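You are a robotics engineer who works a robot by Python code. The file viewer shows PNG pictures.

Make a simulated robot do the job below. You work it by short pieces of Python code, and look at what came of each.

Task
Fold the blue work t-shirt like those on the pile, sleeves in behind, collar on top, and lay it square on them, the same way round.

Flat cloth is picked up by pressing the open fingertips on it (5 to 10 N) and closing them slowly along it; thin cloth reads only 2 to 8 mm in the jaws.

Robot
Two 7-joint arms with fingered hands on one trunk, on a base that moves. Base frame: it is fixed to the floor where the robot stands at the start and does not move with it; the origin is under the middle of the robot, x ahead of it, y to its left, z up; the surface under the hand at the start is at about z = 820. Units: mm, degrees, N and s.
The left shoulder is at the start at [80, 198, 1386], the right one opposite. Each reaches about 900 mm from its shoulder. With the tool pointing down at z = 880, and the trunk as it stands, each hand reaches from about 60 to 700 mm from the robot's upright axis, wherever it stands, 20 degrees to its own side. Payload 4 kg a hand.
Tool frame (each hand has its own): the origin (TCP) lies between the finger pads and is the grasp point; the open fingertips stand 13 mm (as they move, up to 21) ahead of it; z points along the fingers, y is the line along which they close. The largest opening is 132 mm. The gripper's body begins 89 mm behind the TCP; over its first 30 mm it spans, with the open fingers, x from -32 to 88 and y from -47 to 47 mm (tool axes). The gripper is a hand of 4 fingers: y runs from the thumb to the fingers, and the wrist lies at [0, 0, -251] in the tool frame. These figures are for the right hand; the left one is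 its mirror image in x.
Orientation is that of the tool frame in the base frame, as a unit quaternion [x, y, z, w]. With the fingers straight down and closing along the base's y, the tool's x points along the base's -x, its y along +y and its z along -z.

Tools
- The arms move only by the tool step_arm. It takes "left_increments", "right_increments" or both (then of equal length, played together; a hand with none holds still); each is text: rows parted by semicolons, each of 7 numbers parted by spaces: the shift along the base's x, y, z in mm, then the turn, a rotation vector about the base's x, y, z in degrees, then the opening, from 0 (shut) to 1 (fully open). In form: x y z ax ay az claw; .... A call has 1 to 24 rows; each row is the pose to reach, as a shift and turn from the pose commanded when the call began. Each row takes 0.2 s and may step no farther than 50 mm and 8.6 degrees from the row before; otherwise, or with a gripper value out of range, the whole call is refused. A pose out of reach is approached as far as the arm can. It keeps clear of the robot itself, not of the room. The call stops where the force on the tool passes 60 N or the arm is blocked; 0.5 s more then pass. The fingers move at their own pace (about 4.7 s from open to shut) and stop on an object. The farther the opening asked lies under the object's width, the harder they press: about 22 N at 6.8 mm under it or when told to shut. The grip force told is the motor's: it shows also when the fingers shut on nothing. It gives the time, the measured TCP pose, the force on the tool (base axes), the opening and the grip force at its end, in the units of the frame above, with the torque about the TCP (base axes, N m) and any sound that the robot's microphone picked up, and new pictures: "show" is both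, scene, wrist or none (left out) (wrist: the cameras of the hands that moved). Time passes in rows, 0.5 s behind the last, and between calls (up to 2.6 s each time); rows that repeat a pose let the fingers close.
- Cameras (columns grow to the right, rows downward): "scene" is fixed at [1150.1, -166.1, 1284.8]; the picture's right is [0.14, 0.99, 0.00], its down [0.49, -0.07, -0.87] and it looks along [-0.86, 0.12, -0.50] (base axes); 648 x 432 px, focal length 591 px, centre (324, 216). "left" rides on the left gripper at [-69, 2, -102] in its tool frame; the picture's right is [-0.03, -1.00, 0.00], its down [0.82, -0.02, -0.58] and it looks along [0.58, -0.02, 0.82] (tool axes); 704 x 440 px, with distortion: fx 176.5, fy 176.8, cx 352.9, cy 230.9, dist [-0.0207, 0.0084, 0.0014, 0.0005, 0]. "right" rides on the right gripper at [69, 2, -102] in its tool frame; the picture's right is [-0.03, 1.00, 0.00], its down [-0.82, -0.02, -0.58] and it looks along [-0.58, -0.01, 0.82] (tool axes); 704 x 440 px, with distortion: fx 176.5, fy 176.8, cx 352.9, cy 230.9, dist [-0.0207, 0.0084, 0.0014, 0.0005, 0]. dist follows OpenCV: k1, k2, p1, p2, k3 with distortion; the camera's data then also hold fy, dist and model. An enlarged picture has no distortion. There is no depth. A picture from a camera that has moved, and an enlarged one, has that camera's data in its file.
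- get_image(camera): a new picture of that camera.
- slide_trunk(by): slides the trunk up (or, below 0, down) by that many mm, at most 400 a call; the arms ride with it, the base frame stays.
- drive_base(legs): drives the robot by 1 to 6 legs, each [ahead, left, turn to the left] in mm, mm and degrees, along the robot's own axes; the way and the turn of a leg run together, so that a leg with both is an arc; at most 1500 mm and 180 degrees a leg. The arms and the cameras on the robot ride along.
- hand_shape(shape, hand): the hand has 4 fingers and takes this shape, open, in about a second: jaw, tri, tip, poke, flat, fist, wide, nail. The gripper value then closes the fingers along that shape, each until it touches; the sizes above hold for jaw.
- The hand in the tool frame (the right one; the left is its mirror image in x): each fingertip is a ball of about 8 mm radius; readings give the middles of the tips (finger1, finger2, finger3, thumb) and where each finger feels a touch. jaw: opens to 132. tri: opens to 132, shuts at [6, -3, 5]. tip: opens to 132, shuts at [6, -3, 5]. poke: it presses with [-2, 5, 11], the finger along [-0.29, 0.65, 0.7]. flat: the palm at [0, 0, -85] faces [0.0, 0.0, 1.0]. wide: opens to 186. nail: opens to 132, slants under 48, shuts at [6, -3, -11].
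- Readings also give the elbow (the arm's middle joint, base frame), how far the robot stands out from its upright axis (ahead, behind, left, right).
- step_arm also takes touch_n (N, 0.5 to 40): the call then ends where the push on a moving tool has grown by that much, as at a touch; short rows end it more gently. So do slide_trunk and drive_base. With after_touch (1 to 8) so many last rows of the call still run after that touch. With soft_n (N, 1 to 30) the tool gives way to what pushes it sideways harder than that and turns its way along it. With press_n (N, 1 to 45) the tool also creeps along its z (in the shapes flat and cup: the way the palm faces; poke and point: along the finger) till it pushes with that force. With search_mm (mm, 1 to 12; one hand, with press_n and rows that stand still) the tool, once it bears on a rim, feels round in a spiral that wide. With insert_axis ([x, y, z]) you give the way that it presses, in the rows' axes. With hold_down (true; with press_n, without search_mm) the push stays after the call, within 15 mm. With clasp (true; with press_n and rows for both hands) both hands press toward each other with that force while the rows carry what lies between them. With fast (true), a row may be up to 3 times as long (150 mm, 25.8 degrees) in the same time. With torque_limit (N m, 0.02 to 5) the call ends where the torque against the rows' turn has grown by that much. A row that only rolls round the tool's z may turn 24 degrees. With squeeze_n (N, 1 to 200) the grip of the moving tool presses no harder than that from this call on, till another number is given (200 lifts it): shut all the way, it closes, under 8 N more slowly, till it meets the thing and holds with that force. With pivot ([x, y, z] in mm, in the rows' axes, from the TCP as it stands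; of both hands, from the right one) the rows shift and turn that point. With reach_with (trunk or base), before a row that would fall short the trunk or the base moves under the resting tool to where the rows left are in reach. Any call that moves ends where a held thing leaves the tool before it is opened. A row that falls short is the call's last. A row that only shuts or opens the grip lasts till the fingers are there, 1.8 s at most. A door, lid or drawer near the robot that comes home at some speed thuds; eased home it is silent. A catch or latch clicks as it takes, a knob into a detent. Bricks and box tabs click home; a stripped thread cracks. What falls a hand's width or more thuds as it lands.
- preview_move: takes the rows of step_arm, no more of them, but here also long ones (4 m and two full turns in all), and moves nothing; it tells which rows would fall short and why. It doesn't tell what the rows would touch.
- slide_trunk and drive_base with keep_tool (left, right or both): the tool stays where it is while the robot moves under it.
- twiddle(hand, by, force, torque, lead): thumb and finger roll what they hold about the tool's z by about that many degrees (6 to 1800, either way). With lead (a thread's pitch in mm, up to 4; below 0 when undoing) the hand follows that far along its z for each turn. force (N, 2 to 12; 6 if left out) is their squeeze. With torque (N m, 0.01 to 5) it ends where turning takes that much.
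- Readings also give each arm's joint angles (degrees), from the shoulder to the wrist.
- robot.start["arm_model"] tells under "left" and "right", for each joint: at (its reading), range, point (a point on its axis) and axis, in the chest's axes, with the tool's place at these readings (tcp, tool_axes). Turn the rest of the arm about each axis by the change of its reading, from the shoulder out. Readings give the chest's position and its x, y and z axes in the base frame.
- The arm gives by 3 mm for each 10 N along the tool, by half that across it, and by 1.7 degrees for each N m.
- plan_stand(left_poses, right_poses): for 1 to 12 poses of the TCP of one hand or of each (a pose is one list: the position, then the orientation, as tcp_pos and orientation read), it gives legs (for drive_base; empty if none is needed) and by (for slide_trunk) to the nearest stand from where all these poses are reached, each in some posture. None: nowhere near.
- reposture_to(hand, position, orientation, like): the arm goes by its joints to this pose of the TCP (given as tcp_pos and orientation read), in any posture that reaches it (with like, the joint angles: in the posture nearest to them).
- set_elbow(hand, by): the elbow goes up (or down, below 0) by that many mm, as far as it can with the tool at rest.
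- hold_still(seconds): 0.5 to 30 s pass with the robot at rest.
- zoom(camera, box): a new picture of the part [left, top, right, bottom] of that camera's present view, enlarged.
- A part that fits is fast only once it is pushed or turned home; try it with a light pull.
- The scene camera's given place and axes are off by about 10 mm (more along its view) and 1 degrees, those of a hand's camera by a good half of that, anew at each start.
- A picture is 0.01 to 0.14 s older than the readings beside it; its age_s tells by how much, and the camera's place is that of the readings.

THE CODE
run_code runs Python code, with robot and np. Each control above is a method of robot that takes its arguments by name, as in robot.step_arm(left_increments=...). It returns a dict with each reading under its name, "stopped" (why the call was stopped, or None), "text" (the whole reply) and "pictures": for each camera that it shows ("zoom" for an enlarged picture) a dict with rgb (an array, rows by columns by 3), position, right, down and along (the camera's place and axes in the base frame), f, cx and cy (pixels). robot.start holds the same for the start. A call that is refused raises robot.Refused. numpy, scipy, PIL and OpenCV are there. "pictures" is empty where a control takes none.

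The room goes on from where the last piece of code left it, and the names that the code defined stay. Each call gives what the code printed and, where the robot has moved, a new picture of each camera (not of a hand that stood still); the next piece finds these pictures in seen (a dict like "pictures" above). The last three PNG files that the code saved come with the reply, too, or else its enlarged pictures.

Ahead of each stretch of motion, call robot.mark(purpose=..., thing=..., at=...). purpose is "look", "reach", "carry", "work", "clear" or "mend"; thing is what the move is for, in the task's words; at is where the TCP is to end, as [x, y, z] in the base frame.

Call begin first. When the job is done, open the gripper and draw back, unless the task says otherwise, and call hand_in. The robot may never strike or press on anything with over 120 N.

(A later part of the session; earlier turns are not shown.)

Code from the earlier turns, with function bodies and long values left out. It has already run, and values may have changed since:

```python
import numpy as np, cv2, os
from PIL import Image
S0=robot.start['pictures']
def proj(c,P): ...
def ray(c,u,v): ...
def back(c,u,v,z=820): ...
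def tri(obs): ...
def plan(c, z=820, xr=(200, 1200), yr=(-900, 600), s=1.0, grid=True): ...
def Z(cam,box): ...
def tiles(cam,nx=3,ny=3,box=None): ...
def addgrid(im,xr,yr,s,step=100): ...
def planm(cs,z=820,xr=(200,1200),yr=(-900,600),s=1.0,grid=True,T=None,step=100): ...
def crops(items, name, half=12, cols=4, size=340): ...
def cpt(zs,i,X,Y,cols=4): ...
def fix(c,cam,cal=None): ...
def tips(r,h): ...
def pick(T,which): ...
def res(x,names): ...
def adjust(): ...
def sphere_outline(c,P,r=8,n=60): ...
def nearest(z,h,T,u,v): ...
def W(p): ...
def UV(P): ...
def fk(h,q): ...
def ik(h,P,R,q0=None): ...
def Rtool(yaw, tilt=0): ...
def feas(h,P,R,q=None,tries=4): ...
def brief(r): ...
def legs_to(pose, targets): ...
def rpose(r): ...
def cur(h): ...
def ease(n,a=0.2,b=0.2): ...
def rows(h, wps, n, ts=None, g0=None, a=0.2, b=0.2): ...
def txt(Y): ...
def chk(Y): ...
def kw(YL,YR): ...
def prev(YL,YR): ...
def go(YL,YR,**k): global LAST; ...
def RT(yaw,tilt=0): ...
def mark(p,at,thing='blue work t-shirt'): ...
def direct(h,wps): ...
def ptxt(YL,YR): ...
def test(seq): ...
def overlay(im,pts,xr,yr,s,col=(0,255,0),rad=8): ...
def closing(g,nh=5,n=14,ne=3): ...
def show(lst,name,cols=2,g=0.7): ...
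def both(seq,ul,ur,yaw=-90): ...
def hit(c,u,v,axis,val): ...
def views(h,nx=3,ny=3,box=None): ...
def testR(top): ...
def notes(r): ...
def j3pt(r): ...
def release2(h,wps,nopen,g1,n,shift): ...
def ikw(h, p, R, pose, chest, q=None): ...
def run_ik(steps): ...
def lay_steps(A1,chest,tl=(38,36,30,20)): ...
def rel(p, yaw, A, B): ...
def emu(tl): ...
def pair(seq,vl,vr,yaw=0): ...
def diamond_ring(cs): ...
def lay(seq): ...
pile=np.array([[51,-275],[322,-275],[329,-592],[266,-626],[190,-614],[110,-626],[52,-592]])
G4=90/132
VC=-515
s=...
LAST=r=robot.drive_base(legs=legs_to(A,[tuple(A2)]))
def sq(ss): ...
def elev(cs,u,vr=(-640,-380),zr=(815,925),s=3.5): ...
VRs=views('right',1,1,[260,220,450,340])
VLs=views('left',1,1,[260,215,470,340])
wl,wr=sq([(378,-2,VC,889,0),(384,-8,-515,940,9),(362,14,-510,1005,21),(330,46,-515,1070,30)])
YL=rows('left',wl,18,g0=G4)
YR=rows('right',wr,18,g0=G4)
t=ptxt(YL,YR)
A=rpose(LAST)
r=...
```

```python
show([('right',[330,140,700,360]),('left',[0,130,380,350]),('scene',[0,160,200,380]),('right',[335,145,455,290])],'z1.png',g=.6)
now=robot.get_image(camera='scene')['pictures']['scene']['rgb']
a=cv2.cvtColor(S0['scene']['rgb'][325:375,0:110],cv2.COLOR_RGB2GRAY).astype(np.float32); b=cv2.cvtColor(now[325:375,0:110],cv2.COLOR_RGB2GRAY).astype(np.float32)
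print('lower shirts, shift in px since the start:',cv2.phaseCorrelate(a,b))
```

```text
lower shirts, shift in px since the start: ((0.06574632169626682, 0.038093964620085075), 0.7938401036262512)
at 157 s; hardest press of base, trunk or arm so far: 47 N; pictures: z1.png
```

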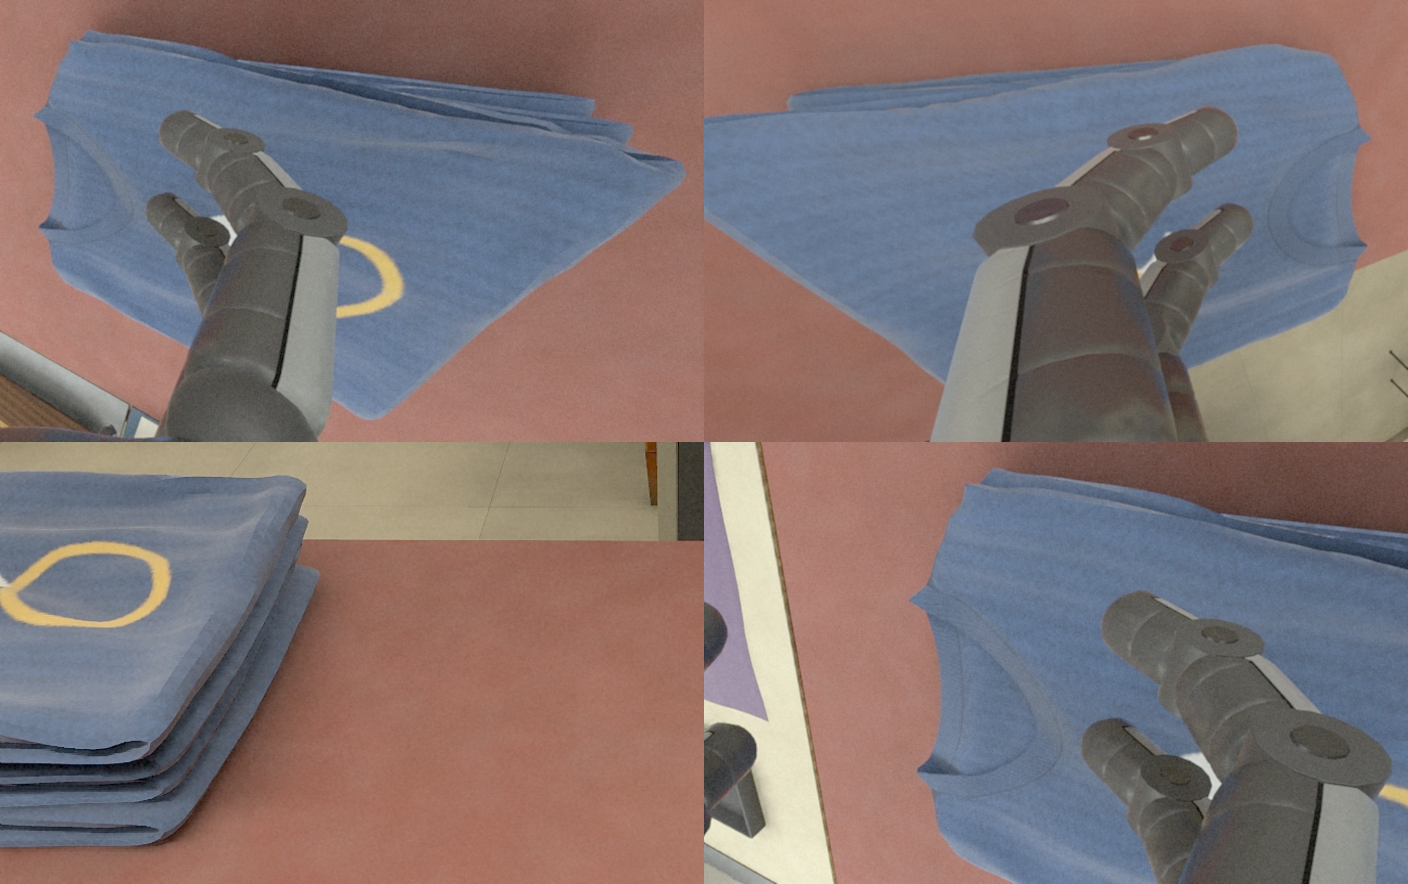

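Request:
hand_in()

```text
Handed in.
```

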